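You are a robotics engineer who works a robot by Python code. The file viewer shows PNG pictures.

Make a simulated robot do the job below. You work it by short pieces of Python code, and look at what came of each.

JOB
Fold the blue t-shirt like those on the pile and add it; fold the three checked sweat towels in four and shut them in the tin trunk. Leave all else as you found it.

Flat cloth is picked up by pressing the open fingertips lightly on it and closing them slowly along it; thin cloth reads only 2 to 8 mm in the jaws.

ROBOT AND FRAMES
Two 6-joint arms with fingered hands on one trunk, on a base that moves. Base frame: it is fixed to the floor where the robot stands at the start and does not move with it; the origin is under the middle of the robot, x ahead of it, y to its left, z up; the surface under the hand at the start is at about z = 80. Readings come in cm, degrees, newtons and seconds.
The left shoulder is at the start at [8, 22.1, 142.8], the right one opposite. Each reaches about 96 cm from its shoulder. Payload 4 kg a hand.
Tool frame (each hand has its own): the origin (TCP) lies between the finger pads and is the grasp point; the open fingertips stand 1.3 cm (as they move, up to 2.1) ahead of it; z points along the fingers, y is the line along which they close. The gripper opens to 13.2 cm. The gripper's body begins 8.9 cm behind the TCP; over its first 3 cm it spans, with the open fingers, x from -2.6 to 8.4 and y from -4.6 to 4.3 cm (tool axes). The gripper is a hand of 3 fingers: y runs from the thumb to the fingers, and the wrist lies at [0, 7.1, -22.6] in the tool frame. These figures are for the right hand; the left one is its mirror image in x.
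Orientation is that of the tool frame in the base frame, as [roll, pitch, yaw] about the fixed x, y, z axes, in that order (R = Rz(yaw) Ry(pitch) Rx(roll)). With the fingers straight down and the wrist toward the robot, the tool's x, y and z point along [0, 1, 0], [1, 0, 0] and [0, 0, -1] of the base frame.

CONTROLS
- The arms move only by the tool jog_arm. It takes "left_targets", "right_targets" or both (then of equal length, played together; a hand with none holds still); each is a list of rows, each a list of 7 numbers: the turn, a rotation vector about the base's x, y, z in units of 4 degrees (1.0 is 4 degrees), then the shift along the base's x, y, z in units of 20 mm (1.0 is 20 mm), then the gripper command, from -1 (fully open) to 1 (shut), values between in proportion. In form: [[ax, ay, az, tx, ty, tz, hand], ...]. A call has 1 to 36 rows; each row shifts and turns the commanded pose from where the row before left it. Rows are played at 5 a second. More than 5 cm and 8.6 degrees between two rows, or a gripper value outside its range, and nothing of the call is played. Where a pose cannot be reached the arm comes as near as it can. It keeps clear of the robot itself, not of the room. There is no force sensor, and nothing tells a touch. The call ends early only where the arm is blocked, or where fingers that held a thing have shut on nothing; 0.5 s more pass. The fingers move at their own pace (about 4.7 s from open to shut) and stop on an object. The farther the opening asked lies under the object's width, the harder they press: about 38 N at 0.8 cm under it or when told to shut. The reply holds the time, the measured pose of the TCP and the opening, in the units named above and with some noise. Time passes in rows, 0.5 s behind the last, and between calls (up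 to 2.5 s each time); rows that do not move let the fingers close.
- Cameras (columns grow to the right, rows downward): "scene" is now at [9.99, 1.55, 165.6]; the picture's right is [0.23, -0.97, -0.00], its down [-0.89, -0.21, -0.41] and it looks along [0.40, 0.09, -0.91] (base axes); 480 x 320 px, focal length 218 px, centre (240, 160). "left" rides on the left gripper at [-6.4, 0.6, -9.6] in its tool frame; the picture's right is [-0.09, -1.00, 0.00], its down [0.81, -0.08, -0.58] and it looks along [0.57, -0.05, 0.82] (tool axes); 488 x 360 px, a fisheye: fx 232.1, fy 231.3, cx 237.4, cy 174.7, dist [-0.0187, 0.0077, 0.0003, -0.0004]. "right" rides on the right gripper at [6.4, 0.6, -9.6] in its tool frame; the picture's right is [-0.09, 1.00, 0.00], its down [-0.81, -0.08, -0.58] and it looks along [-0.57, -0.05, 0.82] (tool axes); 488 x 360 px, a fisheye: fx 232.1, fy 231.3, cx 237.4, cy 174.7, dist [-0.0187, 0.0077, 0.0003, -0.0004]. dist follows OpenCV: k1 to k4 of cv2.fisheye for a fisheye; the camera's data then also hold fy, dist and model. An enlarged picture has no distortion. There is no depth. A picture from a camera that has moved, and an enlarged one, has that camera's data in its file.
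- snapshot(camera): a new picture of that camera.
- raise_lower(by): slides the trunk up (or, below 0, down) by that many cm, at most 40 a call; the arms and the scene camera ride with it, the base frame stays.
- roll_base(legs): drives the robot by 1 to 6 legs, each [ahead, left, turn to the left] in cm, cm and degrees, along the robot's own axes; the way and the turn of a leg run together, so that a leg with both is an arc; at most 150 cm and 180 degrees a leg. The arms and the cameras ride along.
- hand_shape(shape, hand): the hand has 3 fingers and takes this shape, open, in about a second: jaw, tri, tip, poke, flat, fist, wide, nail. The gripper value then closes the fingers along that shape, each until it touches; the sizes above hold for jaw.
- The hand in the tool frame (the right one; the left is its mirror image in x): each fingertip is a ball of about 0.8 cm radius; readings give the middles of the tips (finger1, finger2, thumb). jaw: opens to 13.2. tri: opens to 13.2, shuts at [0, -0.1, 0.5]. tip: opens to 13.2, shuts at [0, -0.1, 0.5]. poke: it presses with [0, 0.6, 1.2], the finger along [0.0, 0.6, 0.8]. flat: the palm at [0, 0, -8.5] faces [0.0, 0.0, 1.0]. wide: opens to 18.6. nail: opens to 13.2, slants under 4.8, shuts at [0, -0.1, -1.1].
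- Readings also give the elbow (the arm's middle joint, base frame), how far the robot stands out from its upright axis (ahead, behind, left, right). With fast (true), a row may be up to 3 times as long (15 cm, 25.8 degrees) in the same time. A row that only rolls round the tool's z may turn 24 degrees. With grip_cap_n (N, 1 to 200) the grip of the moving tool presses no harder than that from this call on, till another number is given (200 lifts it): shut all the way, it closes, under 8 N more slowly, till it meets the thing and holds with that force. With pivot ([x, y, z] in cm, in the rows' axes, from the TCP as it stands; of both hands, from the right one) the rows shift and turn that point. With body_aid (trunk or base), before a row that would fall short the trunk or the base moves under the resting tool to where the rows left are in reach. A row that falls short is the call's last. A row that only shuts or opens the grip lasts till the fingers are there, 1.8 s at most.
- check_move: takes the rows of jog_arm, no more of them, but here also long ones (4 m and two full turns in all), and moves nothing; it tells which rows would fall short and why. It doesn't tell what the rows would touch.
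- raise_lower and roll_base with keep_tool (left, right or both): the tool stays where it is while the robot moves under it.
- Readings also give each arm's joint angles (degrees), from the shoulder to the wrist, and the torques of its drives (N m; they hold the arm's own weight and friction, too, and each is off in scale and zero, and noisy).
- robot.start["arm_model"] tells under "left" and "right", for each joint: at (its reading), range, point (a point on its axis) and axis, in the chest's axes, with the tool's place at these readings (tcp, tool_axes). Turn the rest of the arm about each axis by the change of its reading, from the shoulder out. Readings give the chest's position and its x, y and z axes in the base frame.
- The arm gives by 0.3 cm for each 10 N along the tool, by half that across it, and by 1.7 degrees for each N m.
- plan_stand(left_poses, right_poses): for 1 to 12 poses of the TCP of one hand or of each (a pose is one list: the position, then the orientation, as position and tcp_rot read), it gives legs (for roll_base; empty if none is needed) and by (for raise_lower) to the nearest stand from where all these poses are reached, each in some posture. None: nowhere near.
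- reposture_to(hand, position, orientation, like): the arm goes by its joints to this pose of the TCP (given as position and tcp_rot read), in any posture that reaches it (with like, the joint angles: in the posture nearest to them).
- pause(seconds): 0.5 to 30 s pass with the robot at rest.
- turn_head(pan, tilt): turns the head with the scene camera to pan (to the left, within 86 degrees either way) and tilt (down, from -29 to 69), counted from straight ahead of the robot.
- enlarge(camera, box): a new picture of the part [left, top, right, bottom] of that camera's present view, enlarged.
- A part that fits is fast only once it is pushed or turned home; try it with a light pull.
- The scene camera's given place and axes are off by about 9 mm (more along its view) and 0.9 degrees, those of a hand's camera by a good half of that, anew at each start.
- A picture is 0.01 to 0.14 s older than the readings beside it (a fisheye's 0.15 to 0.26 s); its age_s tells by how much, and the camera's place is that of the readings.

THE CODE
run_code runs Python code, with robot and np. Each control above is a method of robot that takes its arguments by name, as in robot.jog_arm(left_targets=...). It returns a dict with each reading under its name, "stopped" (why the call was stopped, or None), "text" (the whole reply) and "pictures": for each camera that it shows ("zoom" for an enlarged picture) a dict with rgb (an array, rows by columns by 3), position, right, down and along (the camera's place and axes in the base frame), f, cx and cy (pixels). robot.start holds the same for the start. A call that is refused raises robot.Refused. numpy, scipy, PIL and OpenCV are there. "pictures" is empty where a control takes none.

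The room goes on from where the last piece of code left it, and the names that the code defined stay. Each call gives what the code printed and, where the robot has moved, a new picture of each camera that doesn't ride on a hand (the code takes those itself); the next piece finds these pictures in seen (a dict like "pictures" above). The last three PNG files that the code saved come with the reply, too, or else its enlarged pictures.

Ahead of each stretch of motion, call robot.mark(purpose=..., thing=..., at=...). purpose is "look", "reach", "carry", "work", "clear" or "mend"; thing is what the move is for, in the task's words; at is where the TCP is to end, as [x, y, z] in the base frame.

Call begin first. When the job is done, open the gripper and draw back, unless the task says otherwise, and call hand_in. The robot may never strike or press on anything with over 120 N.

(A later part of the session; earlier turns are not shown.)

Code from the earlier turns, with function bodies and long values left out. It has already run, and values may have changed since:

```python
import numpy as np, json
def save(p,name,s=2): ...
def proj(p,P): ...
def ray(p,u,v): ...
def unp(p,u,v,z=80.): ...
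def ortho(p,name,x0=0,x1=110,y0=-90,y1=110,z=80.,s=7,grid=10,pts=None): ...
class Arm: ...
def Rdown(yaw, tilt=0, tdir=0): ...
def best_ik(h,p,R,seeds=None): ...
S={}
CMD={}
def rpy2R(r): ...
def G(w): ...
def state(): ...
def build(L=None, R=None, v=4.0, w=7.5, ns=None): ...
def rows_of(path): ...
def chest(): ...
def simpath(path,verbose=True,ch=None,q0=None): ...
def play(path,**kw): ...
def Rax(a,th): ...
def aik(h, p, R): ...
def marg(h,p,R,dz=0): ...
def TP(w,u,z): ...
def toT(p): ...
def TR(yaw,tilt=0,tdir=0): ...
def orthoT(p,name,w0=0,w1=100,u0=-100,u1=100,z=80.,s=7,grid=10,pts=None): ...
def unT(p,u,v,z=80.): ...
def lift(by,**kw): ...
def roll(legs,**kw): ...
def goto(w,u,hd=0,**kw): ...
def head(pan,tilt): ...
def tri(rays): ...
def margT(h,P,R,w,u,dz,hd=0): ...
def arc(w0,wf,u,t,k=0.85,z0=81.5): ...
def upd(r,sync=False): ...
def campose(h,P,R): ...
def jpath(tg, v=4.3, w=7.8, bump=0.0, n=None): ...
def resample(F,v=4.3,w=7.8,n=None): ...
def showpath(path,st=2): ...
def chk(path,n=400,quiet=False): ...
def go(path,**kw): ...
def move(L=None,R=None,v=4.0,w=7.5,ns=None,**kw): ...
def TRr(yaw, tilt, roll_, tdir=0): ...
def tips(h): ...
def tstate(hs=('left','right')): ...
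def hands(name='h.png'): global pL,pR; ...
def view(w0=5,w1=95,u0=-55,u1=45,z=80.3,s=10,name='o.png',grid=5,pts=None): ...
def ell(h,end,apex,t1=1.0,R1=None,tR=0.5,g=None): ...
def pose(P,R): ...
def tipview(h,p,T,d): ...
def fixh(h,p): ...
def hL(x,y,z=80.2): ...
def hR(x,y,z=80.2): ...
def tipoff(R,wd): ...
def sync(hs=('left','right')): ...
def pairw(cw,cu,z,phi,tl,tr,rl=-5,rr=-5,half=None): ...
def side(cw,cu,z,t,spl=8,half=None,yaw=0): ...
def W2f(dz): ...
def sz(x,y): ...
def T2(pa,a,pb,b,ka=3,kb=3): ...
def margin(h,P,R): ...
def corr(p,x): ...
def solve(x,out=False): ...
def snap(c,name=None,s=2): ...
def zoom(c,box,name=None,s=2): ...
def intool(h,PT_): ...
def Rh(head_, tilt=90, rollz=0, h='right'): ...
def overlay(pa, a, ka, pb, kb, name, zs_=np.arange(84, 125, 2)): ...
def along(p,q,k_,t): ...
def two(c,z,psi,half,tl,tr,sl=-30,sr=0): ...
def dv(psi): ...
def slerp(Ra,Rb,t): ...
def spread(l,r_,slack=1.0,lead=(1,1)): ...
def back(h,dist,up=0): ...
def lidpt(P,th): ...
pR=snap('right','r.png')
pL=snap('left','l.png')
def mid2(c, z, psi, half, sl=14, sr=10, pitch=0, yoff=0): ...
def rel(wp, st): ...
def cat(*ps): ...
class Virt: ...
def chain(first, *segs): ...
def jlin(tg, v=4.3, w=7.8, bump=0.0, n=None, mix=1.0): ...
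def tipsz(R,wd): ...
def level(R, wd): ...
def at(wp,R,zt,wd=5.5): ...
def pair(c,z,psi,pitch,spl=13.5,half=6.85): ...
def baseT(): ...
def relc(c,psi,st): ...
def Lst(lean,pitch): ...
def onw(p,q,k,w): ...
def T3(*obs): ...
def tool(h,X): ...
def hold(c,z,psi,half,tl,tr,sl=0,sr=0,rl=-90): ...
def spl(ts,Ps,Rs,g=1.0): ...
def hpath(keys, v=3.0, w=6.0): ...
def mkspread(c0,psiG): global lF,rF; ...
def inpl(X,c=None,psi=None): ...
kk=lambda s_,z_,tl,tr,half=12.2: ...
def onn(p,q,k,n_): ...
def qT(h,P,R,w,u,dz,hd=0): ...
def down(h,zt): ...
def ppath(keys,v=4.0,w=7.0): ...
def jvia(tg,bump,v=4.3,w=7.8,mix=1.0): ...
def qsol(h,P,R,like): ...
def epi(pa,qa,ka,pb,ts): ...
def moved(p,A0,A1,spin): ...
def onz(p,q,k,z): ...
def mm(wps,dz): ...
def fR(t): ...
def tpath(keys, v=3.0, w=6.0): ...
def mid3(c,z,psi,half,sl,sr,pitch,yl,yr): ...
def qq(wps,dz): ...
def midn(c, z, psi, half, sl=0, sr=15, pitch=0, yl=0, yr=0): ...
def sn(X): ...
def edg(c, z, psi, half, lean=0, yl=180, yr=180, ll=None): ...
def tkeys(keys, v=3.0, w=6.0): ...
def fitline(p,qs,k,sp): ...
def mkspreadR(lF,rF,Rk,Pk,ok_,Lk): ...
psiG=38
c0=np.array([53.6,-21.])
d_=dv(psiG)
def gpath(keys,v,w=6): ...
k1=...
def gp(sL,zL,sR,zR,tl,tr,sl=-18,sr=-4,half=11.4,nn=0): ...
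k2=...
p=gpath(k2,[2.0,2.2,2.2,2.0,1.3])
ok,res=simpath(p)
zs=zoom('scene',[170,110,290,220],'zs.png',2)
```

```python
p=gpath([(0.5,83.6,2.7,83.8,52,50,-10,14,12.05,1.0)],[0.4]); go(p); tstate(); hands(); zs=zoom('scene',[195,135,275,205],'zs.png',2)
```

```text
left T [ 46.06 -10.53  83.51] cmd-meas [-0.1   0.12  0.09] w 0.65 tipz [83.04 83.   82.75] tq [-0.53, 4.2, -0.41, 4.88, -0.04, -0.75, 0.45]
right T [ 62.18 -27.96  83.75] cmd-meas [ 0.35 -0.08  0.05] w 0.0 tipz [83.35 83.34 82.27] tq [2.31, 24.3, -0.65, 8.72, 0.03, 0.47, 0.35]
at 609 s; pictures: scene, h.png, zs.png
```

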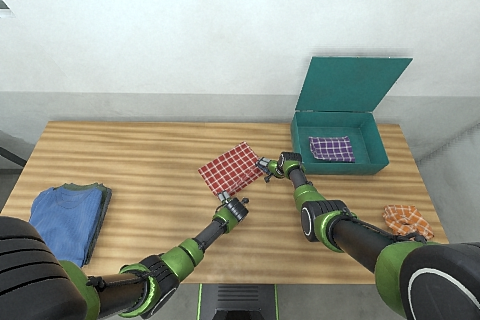

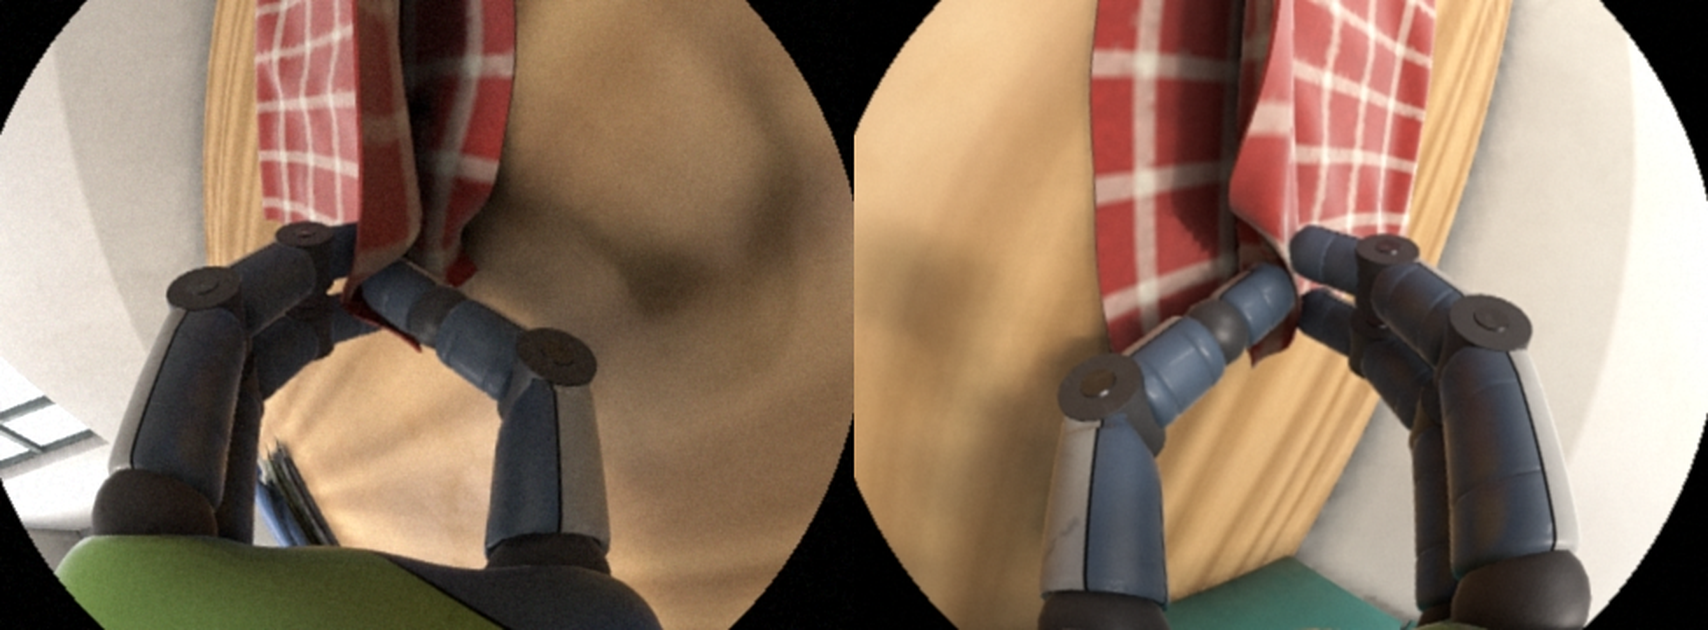

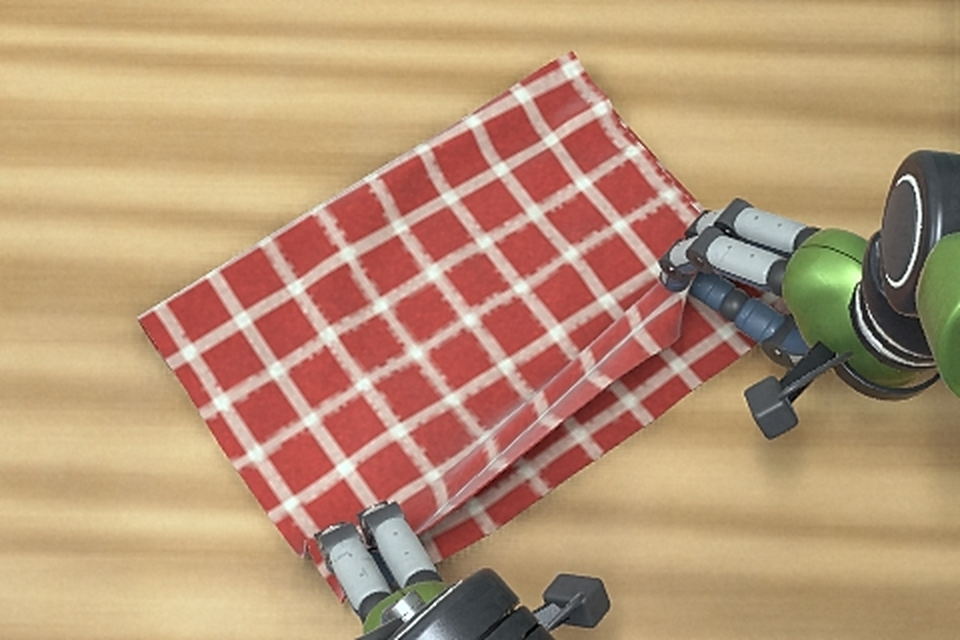

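```python
print([inpl(onz(zs,q,2,81)).tolist() for q in [(140,318),(350,192),(572,52)]],[inpl(onz(zs,q,2,80.25)).tolist() for q in [(750,347),(620,443),(445,558)]])
l1,r1=gp(0.0,83.4,2.2,83.6,52,50,-10,14,11.9,1.0)
robot.mark(purpose='clear',thing='red checked towel',at=(r1[0]-TP(*(7*d_),-6)).round(1).tolist())
move(L=[(l1[0],l1[1],G(2.8))],R=[(r1[0],r1[1],G(2.8))],ns=[6])
move(L=[(back('left',3.5,0.6),None,None),(back('left',6,6),None,None)],R=[(back('right',4.5,0.6),None,None),(back('right',7,6),None,None)],v=[1.5,3])
tstate(); zs=view(35,85,-42,8,80.5,18)
```

```text
[[19.8, 14.6, 81.0], [19.4, 0.9, 81.0], [19.4, -15.0, 81.0]] [[-1.4, -11.4, 80.2], [-1.6, -2.1, 80.2], [-1.1, 9.2, 80.2]]
left T [ 40.38 -13.61  89.2 ] cmd-meas [-0.02 -0.04  0.2 ] w 2.7 tipz [89.81 89.8  86.35] tq [-0.57, 7.05, -0.81, 7.12, -0.39, 0.0, -0.07]
right T [ 57.61 -33.73  89.64] cmd-meas [ 0.12 -0.03 -0.04] w 2.81 tipz [90.17 90.26 86.77] tq [-0.55, 14.57, -0.08, 8.85, 0.39, 0.02, -0.29]
at 614 s; pictures: scene, o.png
```

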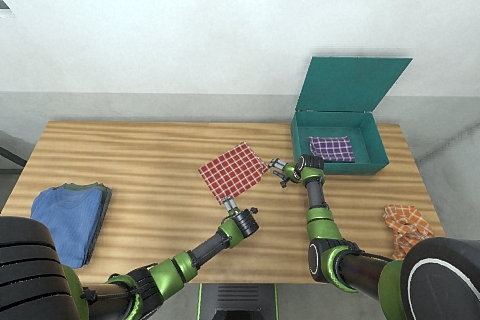

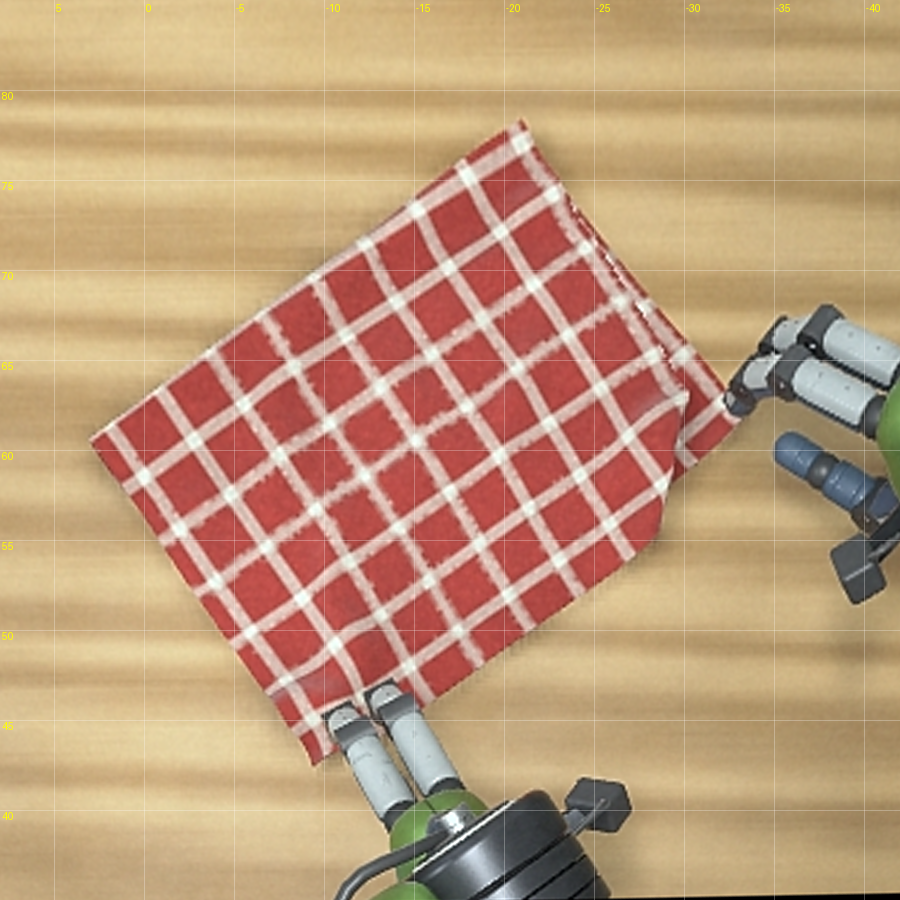

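```python
psiM=-146; cM=np.array([69.1,-9.4])+10.5*dv(psiM); print(cM)
print(mm(mid2(cM,81,psiM,7.3,5,22),3),mm(mid2(cM,81,psiM,7.3,5,18),2))
l,r=mid2(cM,97.9,psiM,7.3,5,20)
lq=(l[0],level(l[1],4),G(5.5)); rq=(r[0],level(r[1],4),G(5.5))
p=jlin({'left':lq,'right':rq},bump=2); ok,res=simpath(p); showpath(p,2)
robot.mark(purpose='reach',thing='red checked towel, middle of its folded width',at=TP(*(cM+7.3*dv(psiM)),81.3).round(1).tolist())
if ok and chk(p):
    play(p); lift(-12.4); tstate(); hands()
```

```text
[ 60.39510549 -15.27152549]
[31, 45] [34, 40]
left rows 14 maxerr 0.00 bad [] qmin [-48.  -8.   0.  56.  -9. -81.  84.] qmax [ -9.  29.   0.  88.  34. -64. 125.] end [ -9.  29.   0.  56.  34. -64. 125.] step 5
right rows 14 maxerr 0.00 bad [] qmin [-31.   4.   0.  74. -36. -80. -81.] qmax [  3.   5.   0.  90.   6. -73. -60.] end [-31.   4.   0.  90. -36. -77. -81.] step 3
left [[44, -13, 91], [48, -13, 93], [51, -13, 95], [55, -12, 96], [59, -12, 97], [63, -12, 98], [66, -11, 98]]
right [[57, -32, 92], [57, -30, 94], [56, -28, 95], [56, -26, 96], [55, -24, 97], [55, -21, 98], [54, -19, 98]]
every row is in reach
left T [ 66.48 -11.18  85.4 ] cmd-meas [0. 0. 0.] w 5.43 tipz [84.09 84.23 84.05] tq [-0.3, 24.32, -0.98, 7.08, 0.65, 0.22, 0.09]
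right T [ 54.11 -19.24  85.69] cmd-meas [0. 0. 0.] w 5.4 tipz [84.26 85.2  84.25] tq [-0.86, 15.49, -0.56, 9.01, -0.35, 0.05, -0.11]
at 620 s; pictures: scene, h.png
```

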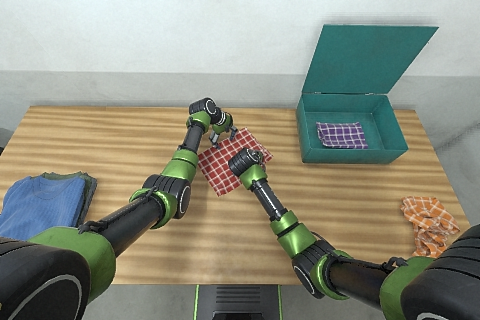

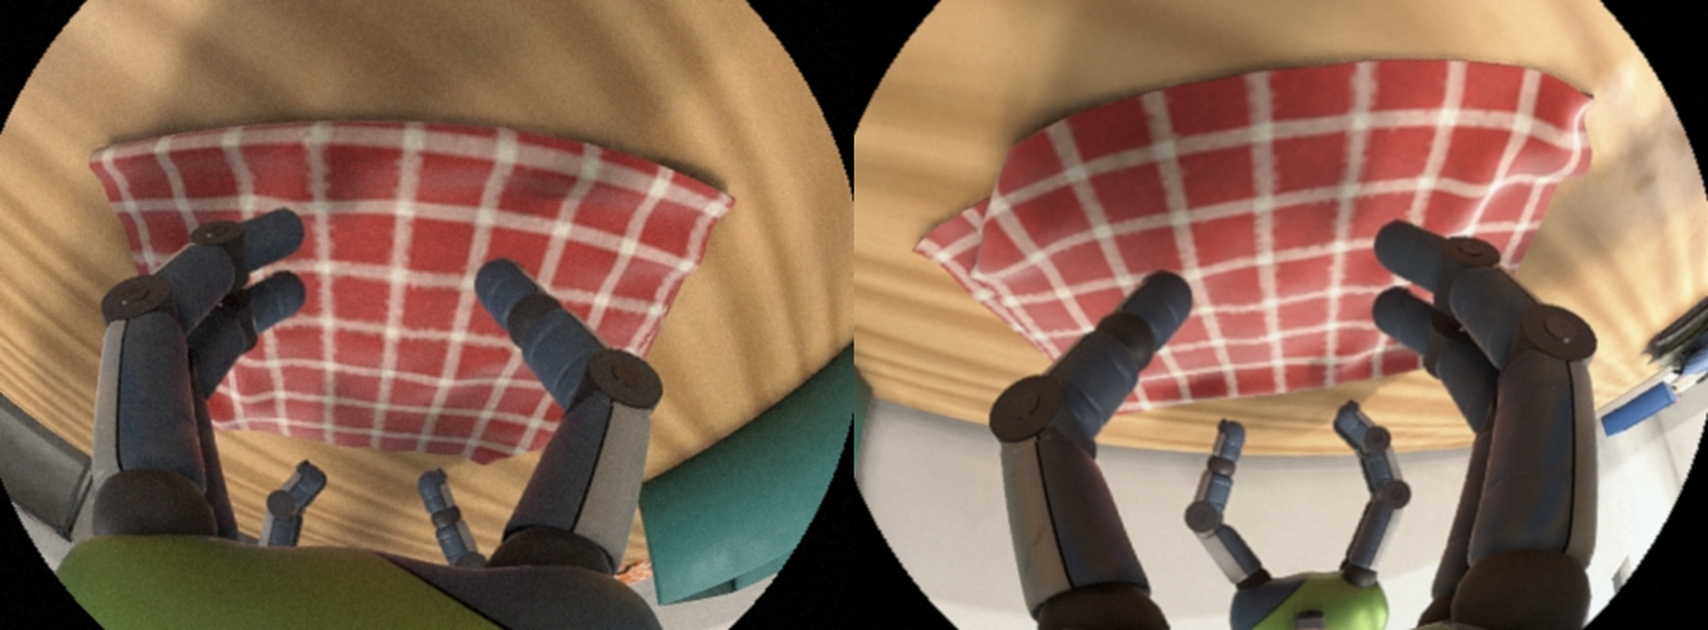

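```python
for q,z in [((405,207),81),((410,140),81.3),((400,272),80.7),((92,165),81),((125,235),80.8),((733,203),81),((700,262),80.7)]: print('L',q,sn(onz(pL,q,1.75,z)))
for q,z in [((1262,127),80.6),((1265,200),80.6),((1260,72),80.6),((915,248),80.25),((972,275),80.8),((975,300),80.25),((1592,97),80.6),((1590,165),80.8),((1540,225),80.6)]: print('R',q,sn(onz(pR,(q[0]-854,q[1]),1.75,z)))
for h in ('left','right'): print(h,[sn(t).tolist() for t in tips(h)],sn(toT(S[h+'_position'])))
```

```text
L (405, 207) [-7.7  0.3]
L (410, 140) [-10.6   0.3]
L (400, 272) [-4.2  0.4]
L (92, 165) [ -9.5 -15.4]
L (125, 235) [ -5.3 -14.5]
L (733, 203) [-10.8  15.4]
L (700, 262) [-7.1 15.3]
R (1262, 127) [10.1 -0.4]
R (1265, 200) [ 6.9 -0.2]
R (1260, 72) [12.2 -0.5]
R (915, 248) [ 8.5 17.1]
R (972, 275) [ 6.2 14.2]
R (975, 300) [ 3.8 16.1]
R (1592, 97) [ 11.6 -14.5]
R (1590, 165) [  8.  -16.1]
R (1540, 225) [  3.7 -14.7]
left [[-8.5, -3.5], [-6.1, -3.6], [-7.3, 3.7]] [-7.3  0. ]
right [[8.4, -3.8], [6.2, -3.7], [7.3, 3.3]] [ 7.4 -0.2]
at 620 s; pictures: none, as the robot has not moved
```

```python
n_=TP(*dv(psiM+90),0)
dl=down('left',79.9)+0.3*n_; dr=down('right',79.9)+0.7*n_
move(L=[(dl+[0,0,2],None,None),(dl,None,None)],R=[(dr+[0,0,2],None,None),(dr,None,None)],v=[2.2,1.0]); tstate()
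ok=move(L=[(None,None,1.0),None],R=[(None,None,1.0),None],ns=[11,2]); tstate(); hands(); print(S['left_fingertips'],S['right_fingertips'])
```

```text
left T [ 66.7  -11.47  81.6 ] cmd-meas [-0.04  0.04 -0.35] w 5.4 tipz [80.26 80.39 80.34] tq [0.29, 20.63, -0.75, 4.92, -0.02, 0.11, -0.25]
right T [ 54.55 -19.85  81.74] cmd-meas [-0.05  0.03 -0.4 ] w 5.43 tipz [80.27 81.22 80.32] tq [-1.7, 11.56, -0.26, 4.21, 0.56, -0.24, -0.34]
left T [ 66.57 -11.38  81.42] cmd-meas [ 0.08 -0.05 -0.17] w 1.18 tipz [80.23 80.46 80.71] tq [-0.46, 23.0, -0.4, 6.33, 0.36, 0.41, -0.17]
right T [ 54.55 -19.78  81.49] cmd-meas [-0.05 -0.04 -0.15] w 1.06 tipz [80.26 80.97 80.79] tq [0.2, 12.09, 0.5, 6.67, -0.42, -0.28, -0.37]
[[-1.19, 0.88, 0.32], [1.22, 0.84, 0.3], [0.0, -0.62, -0.11]] [[1.13, 0.54, 0.1], [-1.23, 0.7, 0.22], [0.02, -0.44, -0.16]]
at 628 s; pictures: scene, h.png
```

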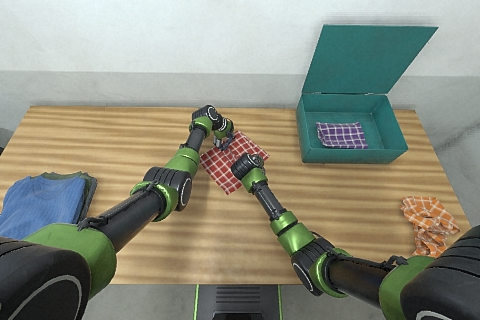

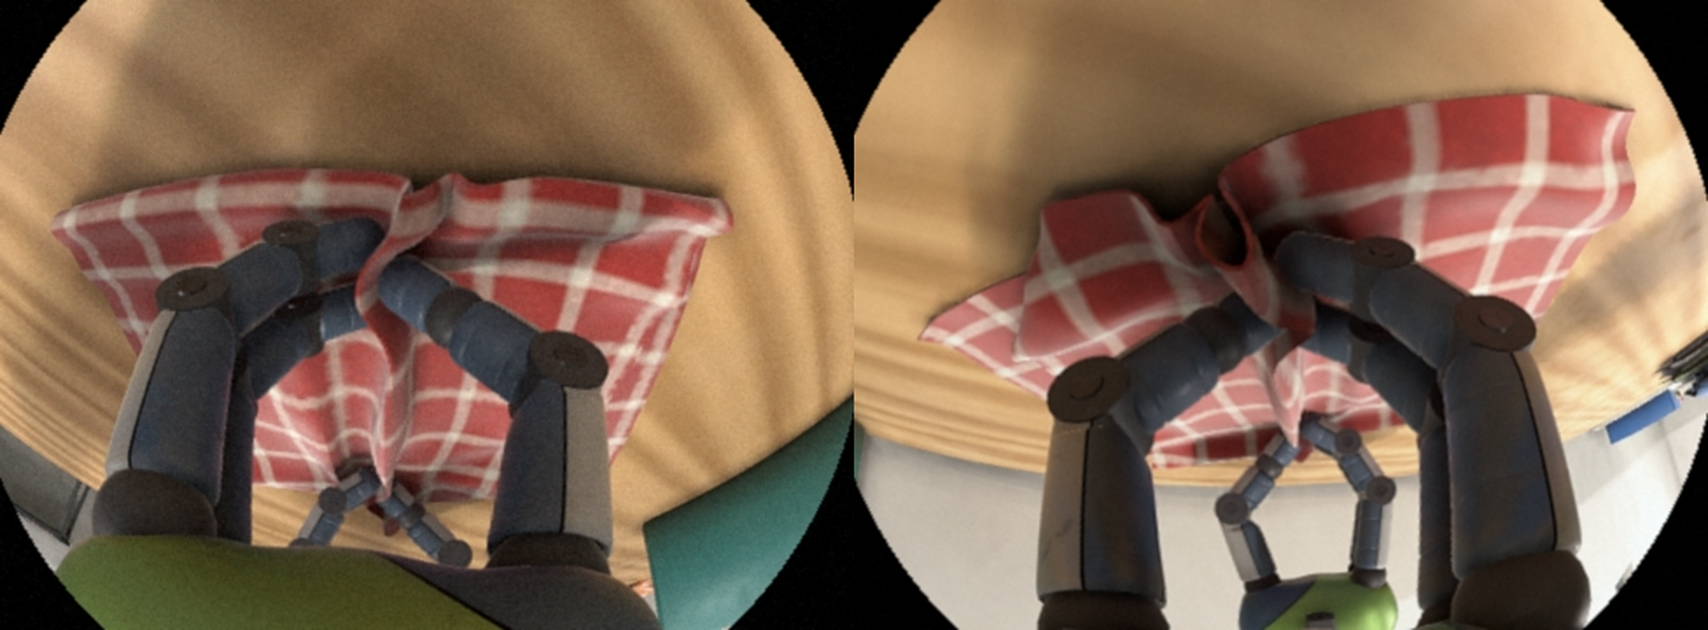

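```python
tstate(); hands()
for q,z in [((55,228),81),((733,222),81),((690,310),80.7),((110,320),80.7)]: print('L',q,sn(onz(pL,q,1.75,z)))
for q,z in [((920,340),80.25),((1015,362),80.8),((1633,112),80.6),((1630,210),80.8),((1560,295),80.6)]: print('R',q,sn(onz(pR,(q[0]-854,q[1]),1.75,z)))
zr=zoom('right',[150,70,310,230],'zr.png',2)
```

```text
left T [ 66.57 -11.38  81.42] cmd-meas [ 0.08 -0.05 -0.17] w 1.18 tipz [80.23 80.46 80.71] tq [-0.46, 23.0, -0.4, 6.33, 0.36, 0.41, -0.17]
right T [ 54.55 -19.78  81.49] cmd-meas [-0.05 -0.04 -0.15] w 1.06 tipz [80.26 80.97 80.79] tq [0.2, 12.09, 0.5, 6.67, -0.42, -0.28, -0.37]
L (55, 228) [ -8.2 -14.5]
L (733, 222) [-11.2  12.1]
L (690, 310) [-6.9 12.5]
L (110, 320) [ -2.7 -13.6]
R (920, 340) [ 6.5 16.8]
R (1015, 362) [ 4.6 11.9]
R (1633, 112) [ 13.1 -11.1]
R (1630, 210) [  8.9 -13.8]
R (1560, 295) [  3.  -13.1]
at 628 s; pictures: h.png, zr.png
```

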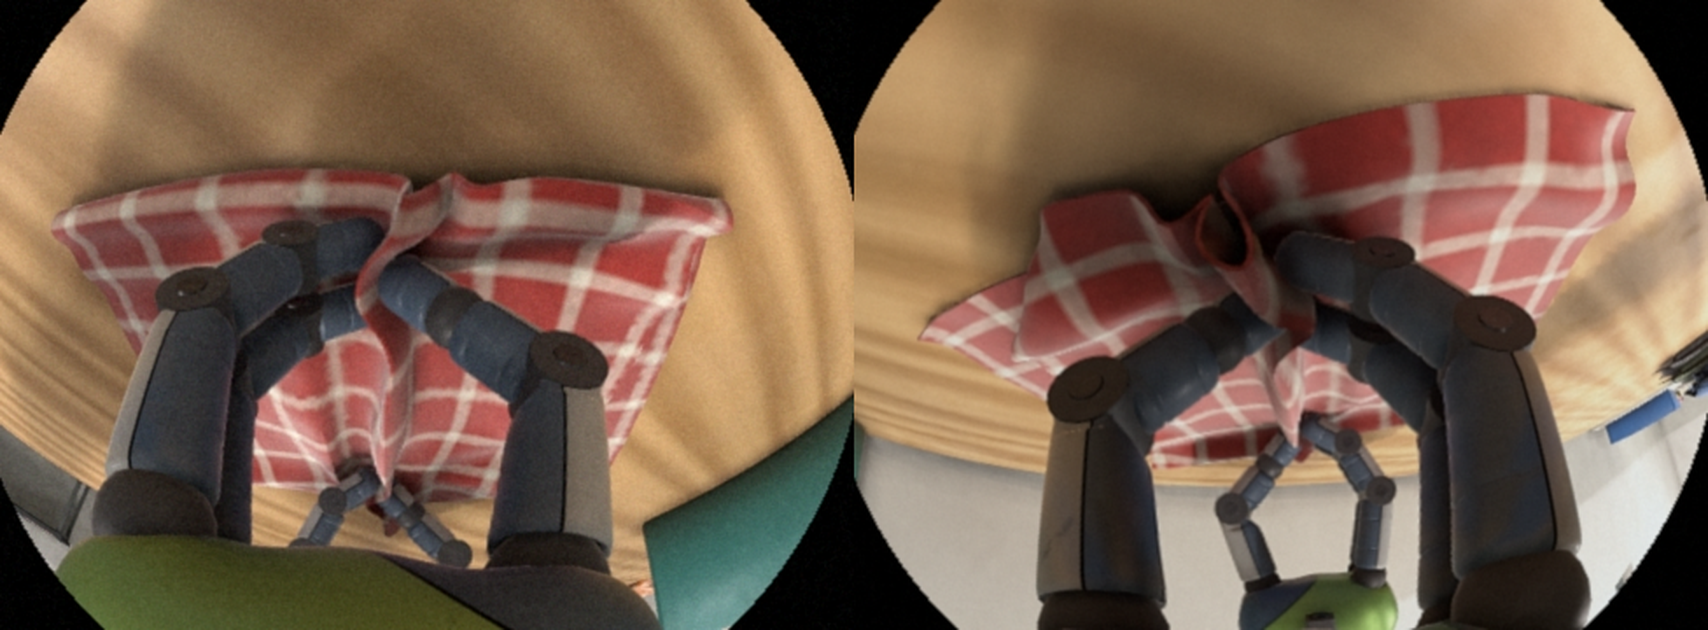

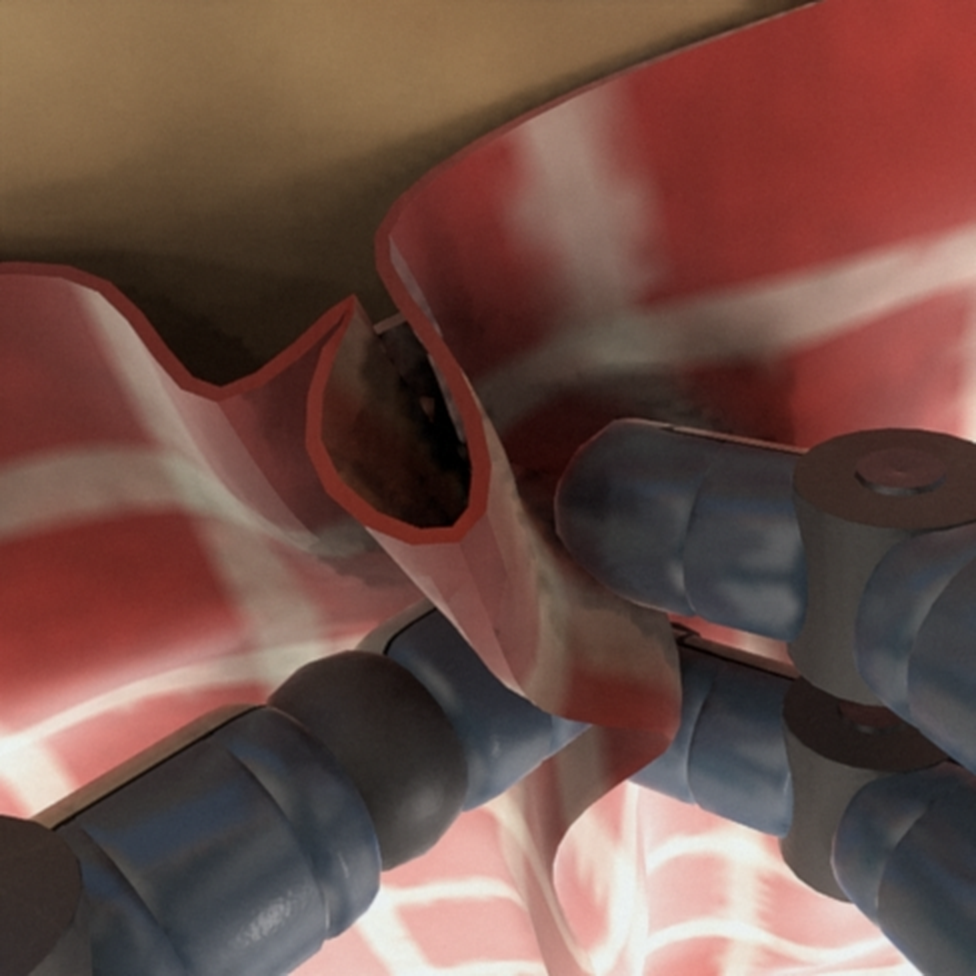

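```python
robot.mark(purpose='work',thing='red checked towel: second fold by lifting its middle',at=(CMD['right'][0]+[0,0,5]).round(1).tolist())
ok=move(L=[(CMD['left'][0]+[0,0,5],None,None)],R=[(CMD['right'][0]+[0,0,5],None,None)],v=1.0); tstate(); hands(); zr=zoom('right',[110,20,370,250],'zr.png',2); zs=zoom('scene',[190,115,290,205],'zs.png',2)
```

```text
left T [ 66.66 -11.49  86.29] cmd-meas [-0.01  0.06 -0.04] w 1.14 tipz [85.1  85.35 85.62] tq [0.3, 26.35, -0.51, 7.75, 0.44, 0.33, -0.08]
right T [ 54.6  -19.91  86.21] cmd-meas [-0.1   0.09  0.13] w 1.06 tipz [84.98 85.68 85.51] tq [-0.56, 15.73, 0.18, 9.04, -0.32, 0.0, -0.15]
at 630 s; pictures: scene, h.png, zr.png, zs.png
```

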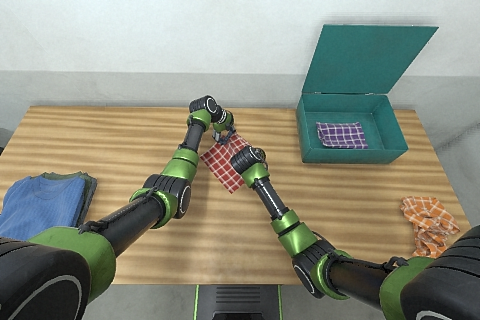

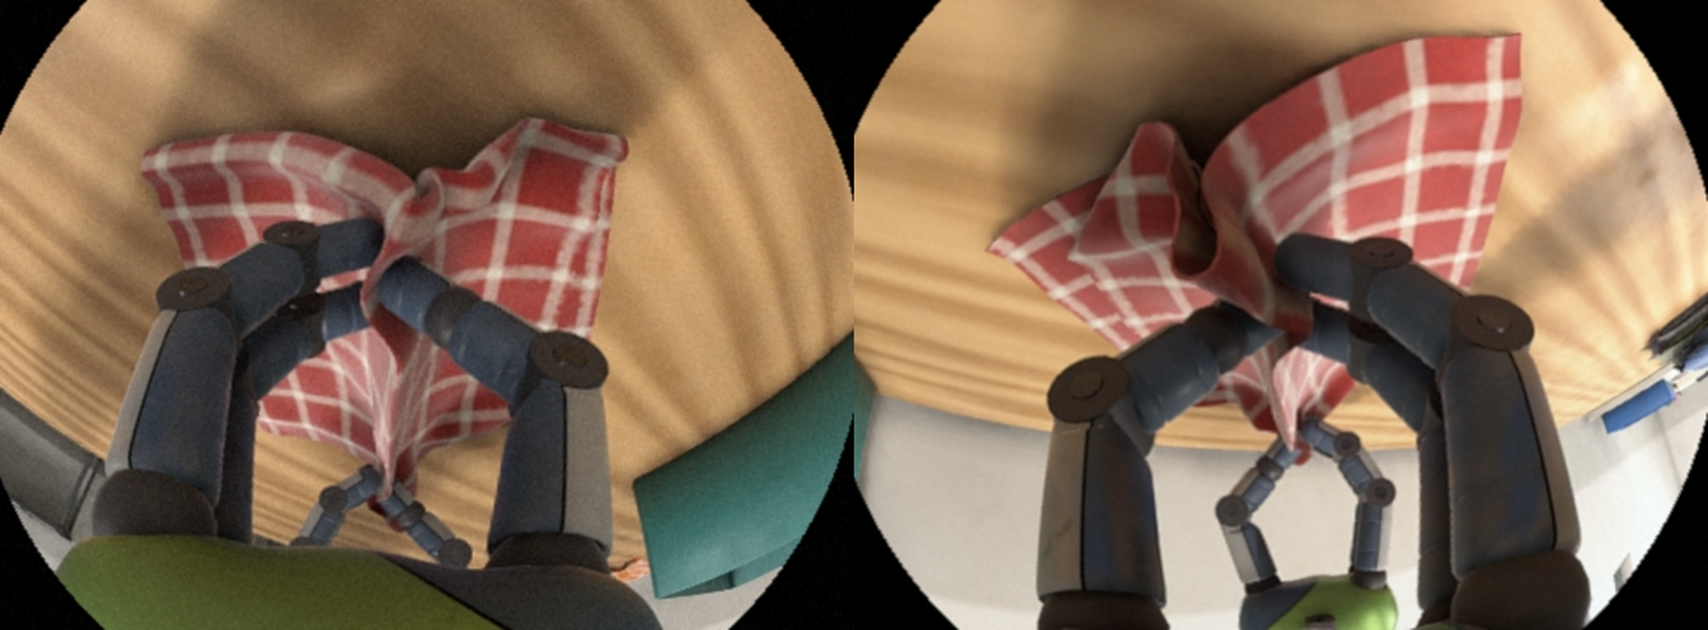

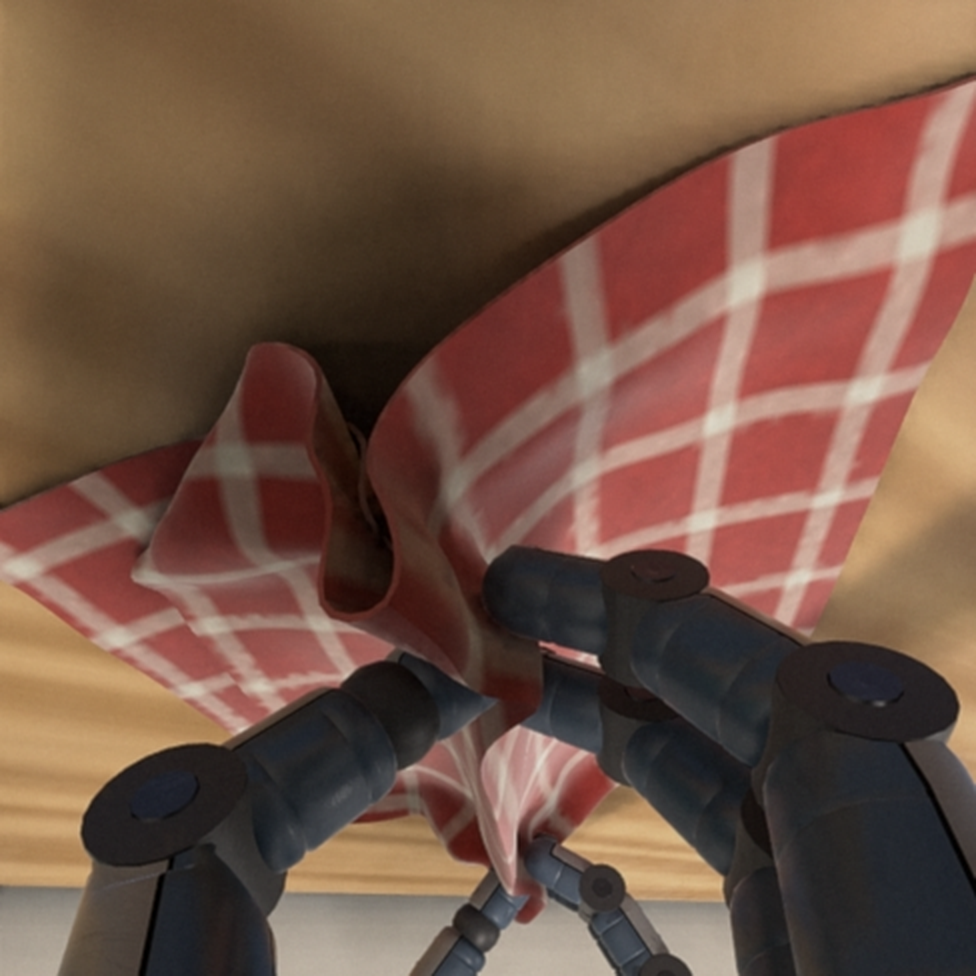

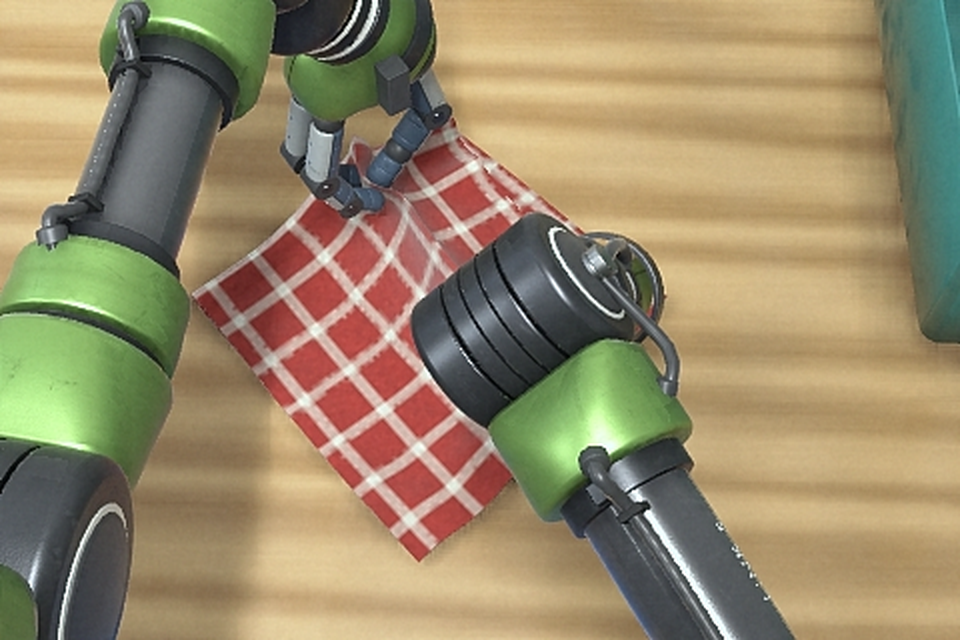

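```python
for q,z in [((988,250),80.25),((1040,205),80.25),((1100,180),80.25),((1105,340),80.25),((1520,35),80.6),((1480,275),80.6)]: print('R',q,sn(onz(pR,(q[0]-854,q[1]),1.75,z)))
for q,z in [((142,165),81),((628,150),81),((590,330),80.7),((180,255),80.7),((262,430),80.5)]: print('L',q,sn(onz(pL,q,1.75,z)))
zr=zoom('right',[150,55,250,165],'zr.png',2); zl=zoom('left',[180,170,280,310],'zl.png',2)
```

```text
R (988, 250) [ 6.6 14.1]
R (1040, 205) [ 8.2 10. ]
R (1100, 180) [8.6 6.9]
R (1105, 340) [-2.5 11.4]
R (1520, 35) [13.5 -9.3]
R (1480, 275) [ -0.9 -11.7]
L (142, 165) [ -8.9 -12.3]
L (628, 150) [-11.5   9.6]
L (590, 330) [-1.1 11.5]
L (180, 255) [ -3.5 -11.4]
L (262, 430) [13.4 -9.6]
at 630 s; pictures: zr.png, zl.png
```

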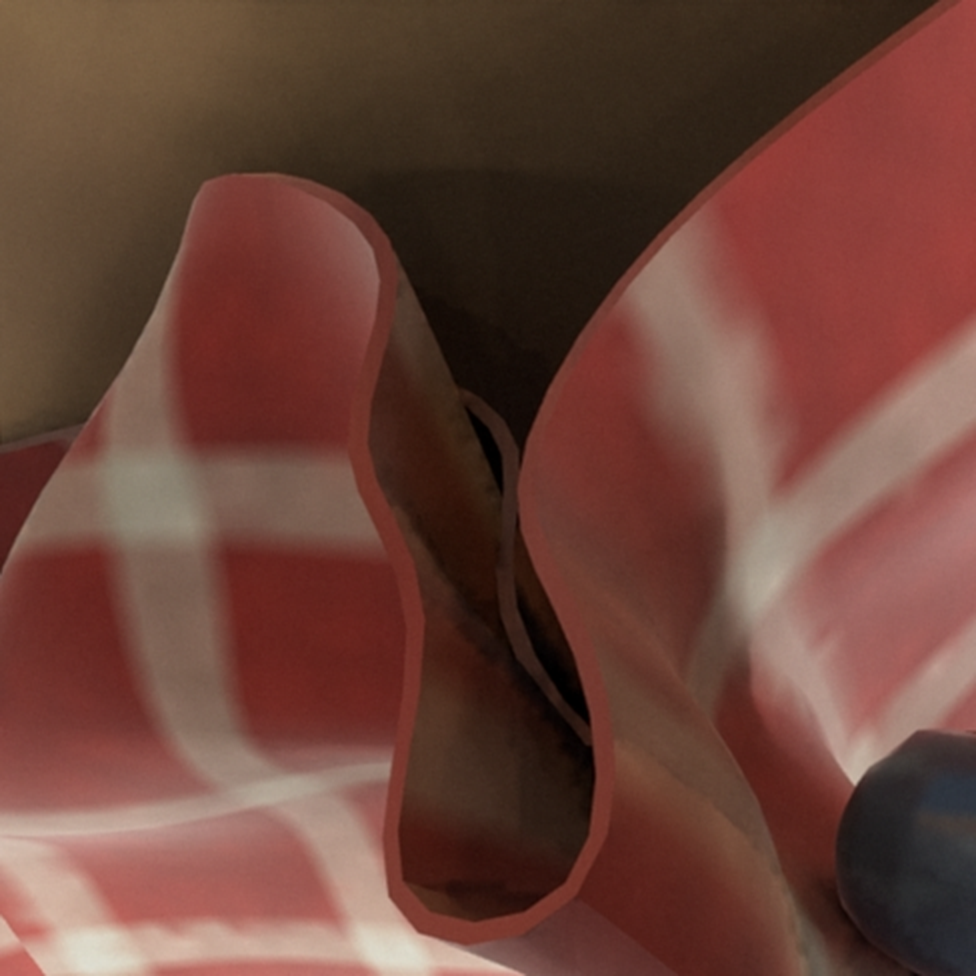

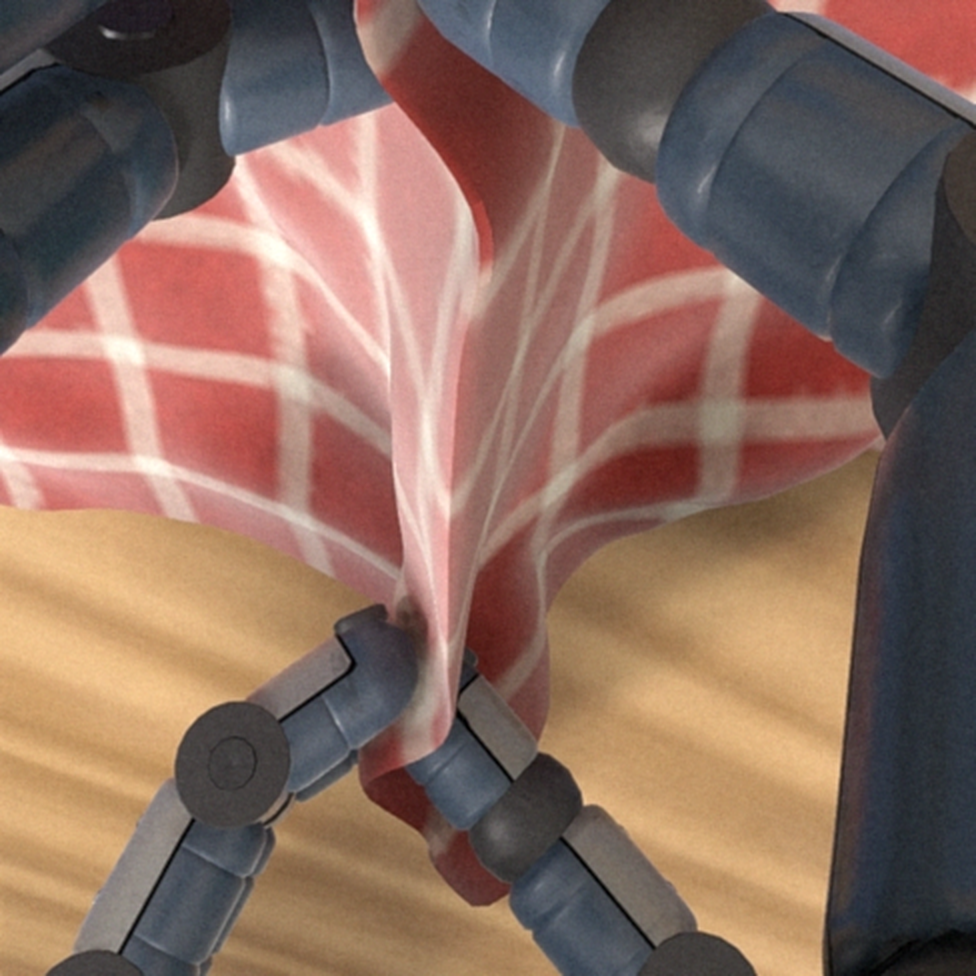

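```python
lift(12.4); robot.pause(seconds=0.6); tstate(); hands(); zs=zoom('scene',[190,115,290,205],'zs.png',2)
```

```text
left T [ 66.67 -11.49  98.57] cmd-meas [0. 0. 0.] w 1.14 tipz [97.38 97.63 97.9 ] tq [0.3, 25.91, -0.88, 8.69, 0.41, 0.21, -0.04]
right T [ 54.61 -19.91  98.56] cmd-meas [0. 0. 0.] w 1.06 tipz [97.33 98.03 97.86] tq [-0.15, 15.46, -0.32, 9.35, -0.4, -0.03, -0.2]
at 634 s; pictures: scene, h.png, zs.png
```

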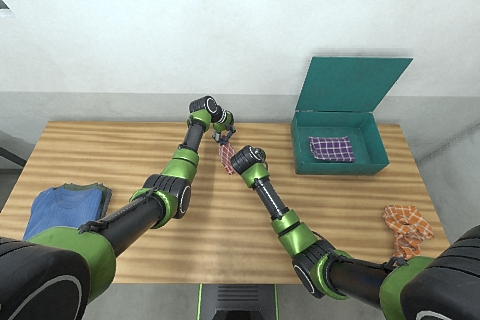

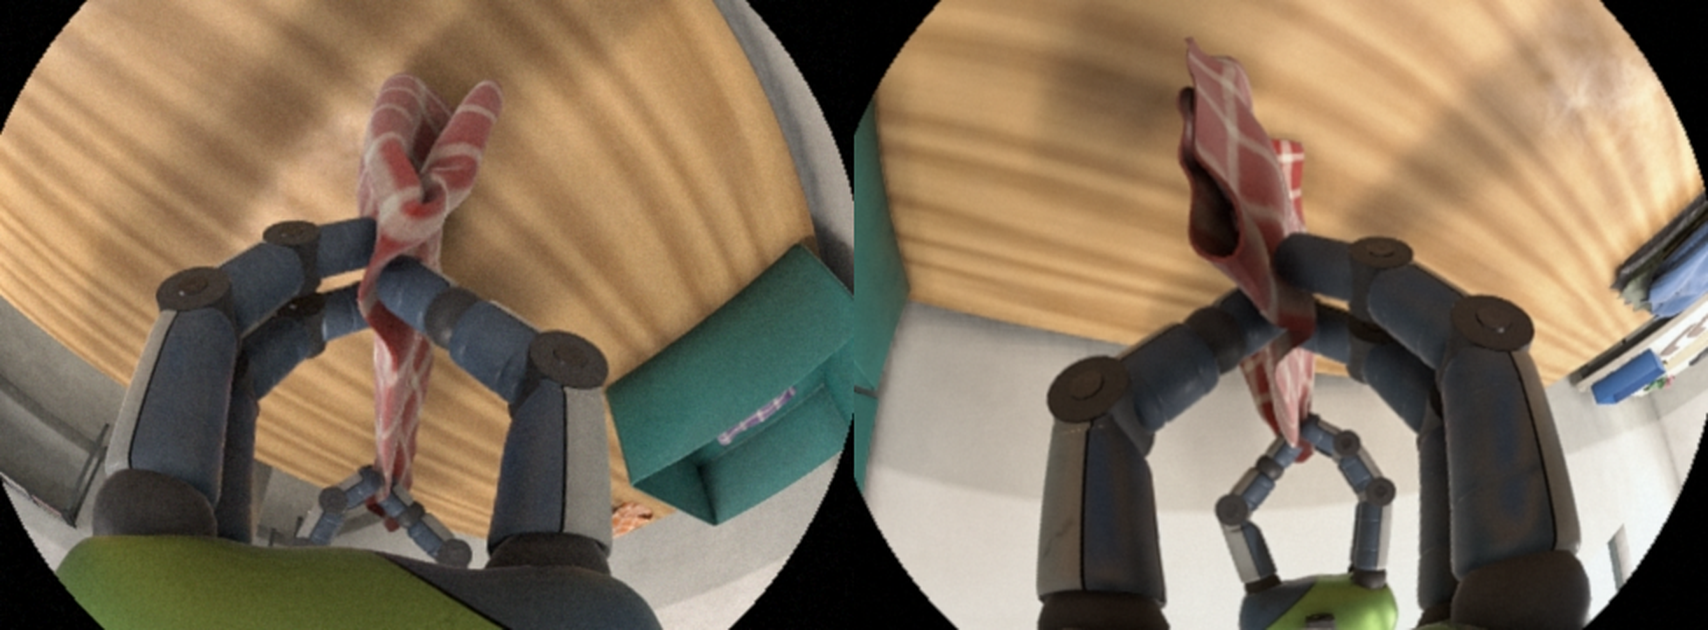

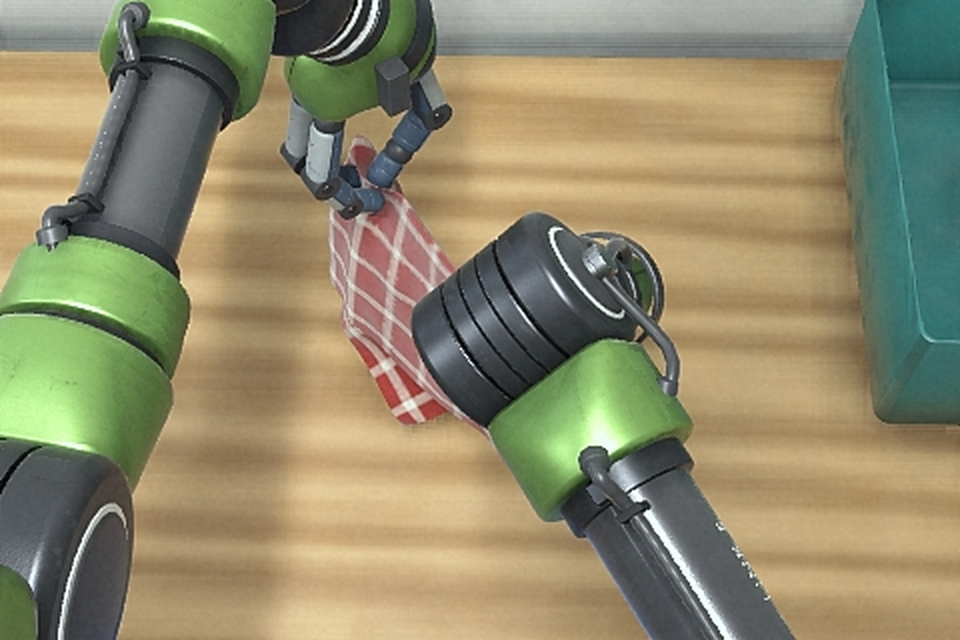

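```python
rq=(TP(60,-20,109),TR(66,38,55),1.0); lq=(TP(50,-2,99),Rh(-35,72,0,'left'),G(3.0))
print(margin('right',*rq[:2]),margin('left',*lq[:2]))
robot.mark(purpose='mend',thing='red checked towel: take a hem corner to fold it afresh',at=TP(58,-16,97).round(1).tolist())
move(L=[(None,None,G(4.5))],ns=[6])
l1=(CMD['left'][0]+TP(-1,6,5),CMD['left'][1],G(4.5))
p=chain(build(L=[l1],R=[(CMD['right'][0]+[0,0,2.5],None,None)],v=3),lambda:build(L=[lq],R=[rq],v=2.5,w=7.5))
ok,res=simpath(p); showpath(p,3)
if ok and chk(p):
    play(p); robot.pause(seconds=0.8); tstate(); hands(); zs=zoom('scene',[190,115,290,205],'zs.png',2)
```

```text
8 18
left rows 17 maxerr 0.00 bad [] qmin [ -7. -10.   0.  63.  33. -97. -10.] qmax [ 25.  27.   0.  96.  73. -69. 127.] end [ 25.  -8.   0.  80.  73. -97. -10.] step 11
right rows 17 maxerr 0.01 bad [] qmin [ -30.    4.    0.   93.  -35. -107.  -85.] qmax [-18.  14.   0.  97.  -7. -78. -47.] end [ -18.   14.    0.   97.   -7. -107.  -47.] step 3
left [[66, -7, 102], [63, -5, 103], [60, -4, 102], [57, -3, 101], [53, -3, 100], [50, -2, 99]]
right [[55, -20, 100], [55, -20, 102], [57, -20, 104], [58, -20, 106], [59, -20, 107], [60, -20, 109]]
every row is in reach
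left T [49.9  -1.88 99.08] cmd-meas [ 0.1  -0.12 -0.08] w 2.93 tipz [99.25 96.98 98.09] tq [0.09, 7.84, -0.51, 6.39, 1.32, -0.44, -0.27]
right T [ 59.93 -19.92 109.05] cmd-meas [ 0.07 -0.08 -0.05] w 1.03 tipz [108.36 108.58 108.11] tq [-0.62, 20.22, -0.03, 9.59, 0.23, 0.0, -0.07]
at 642 s; pictures: scene, h.png, zs.png
```

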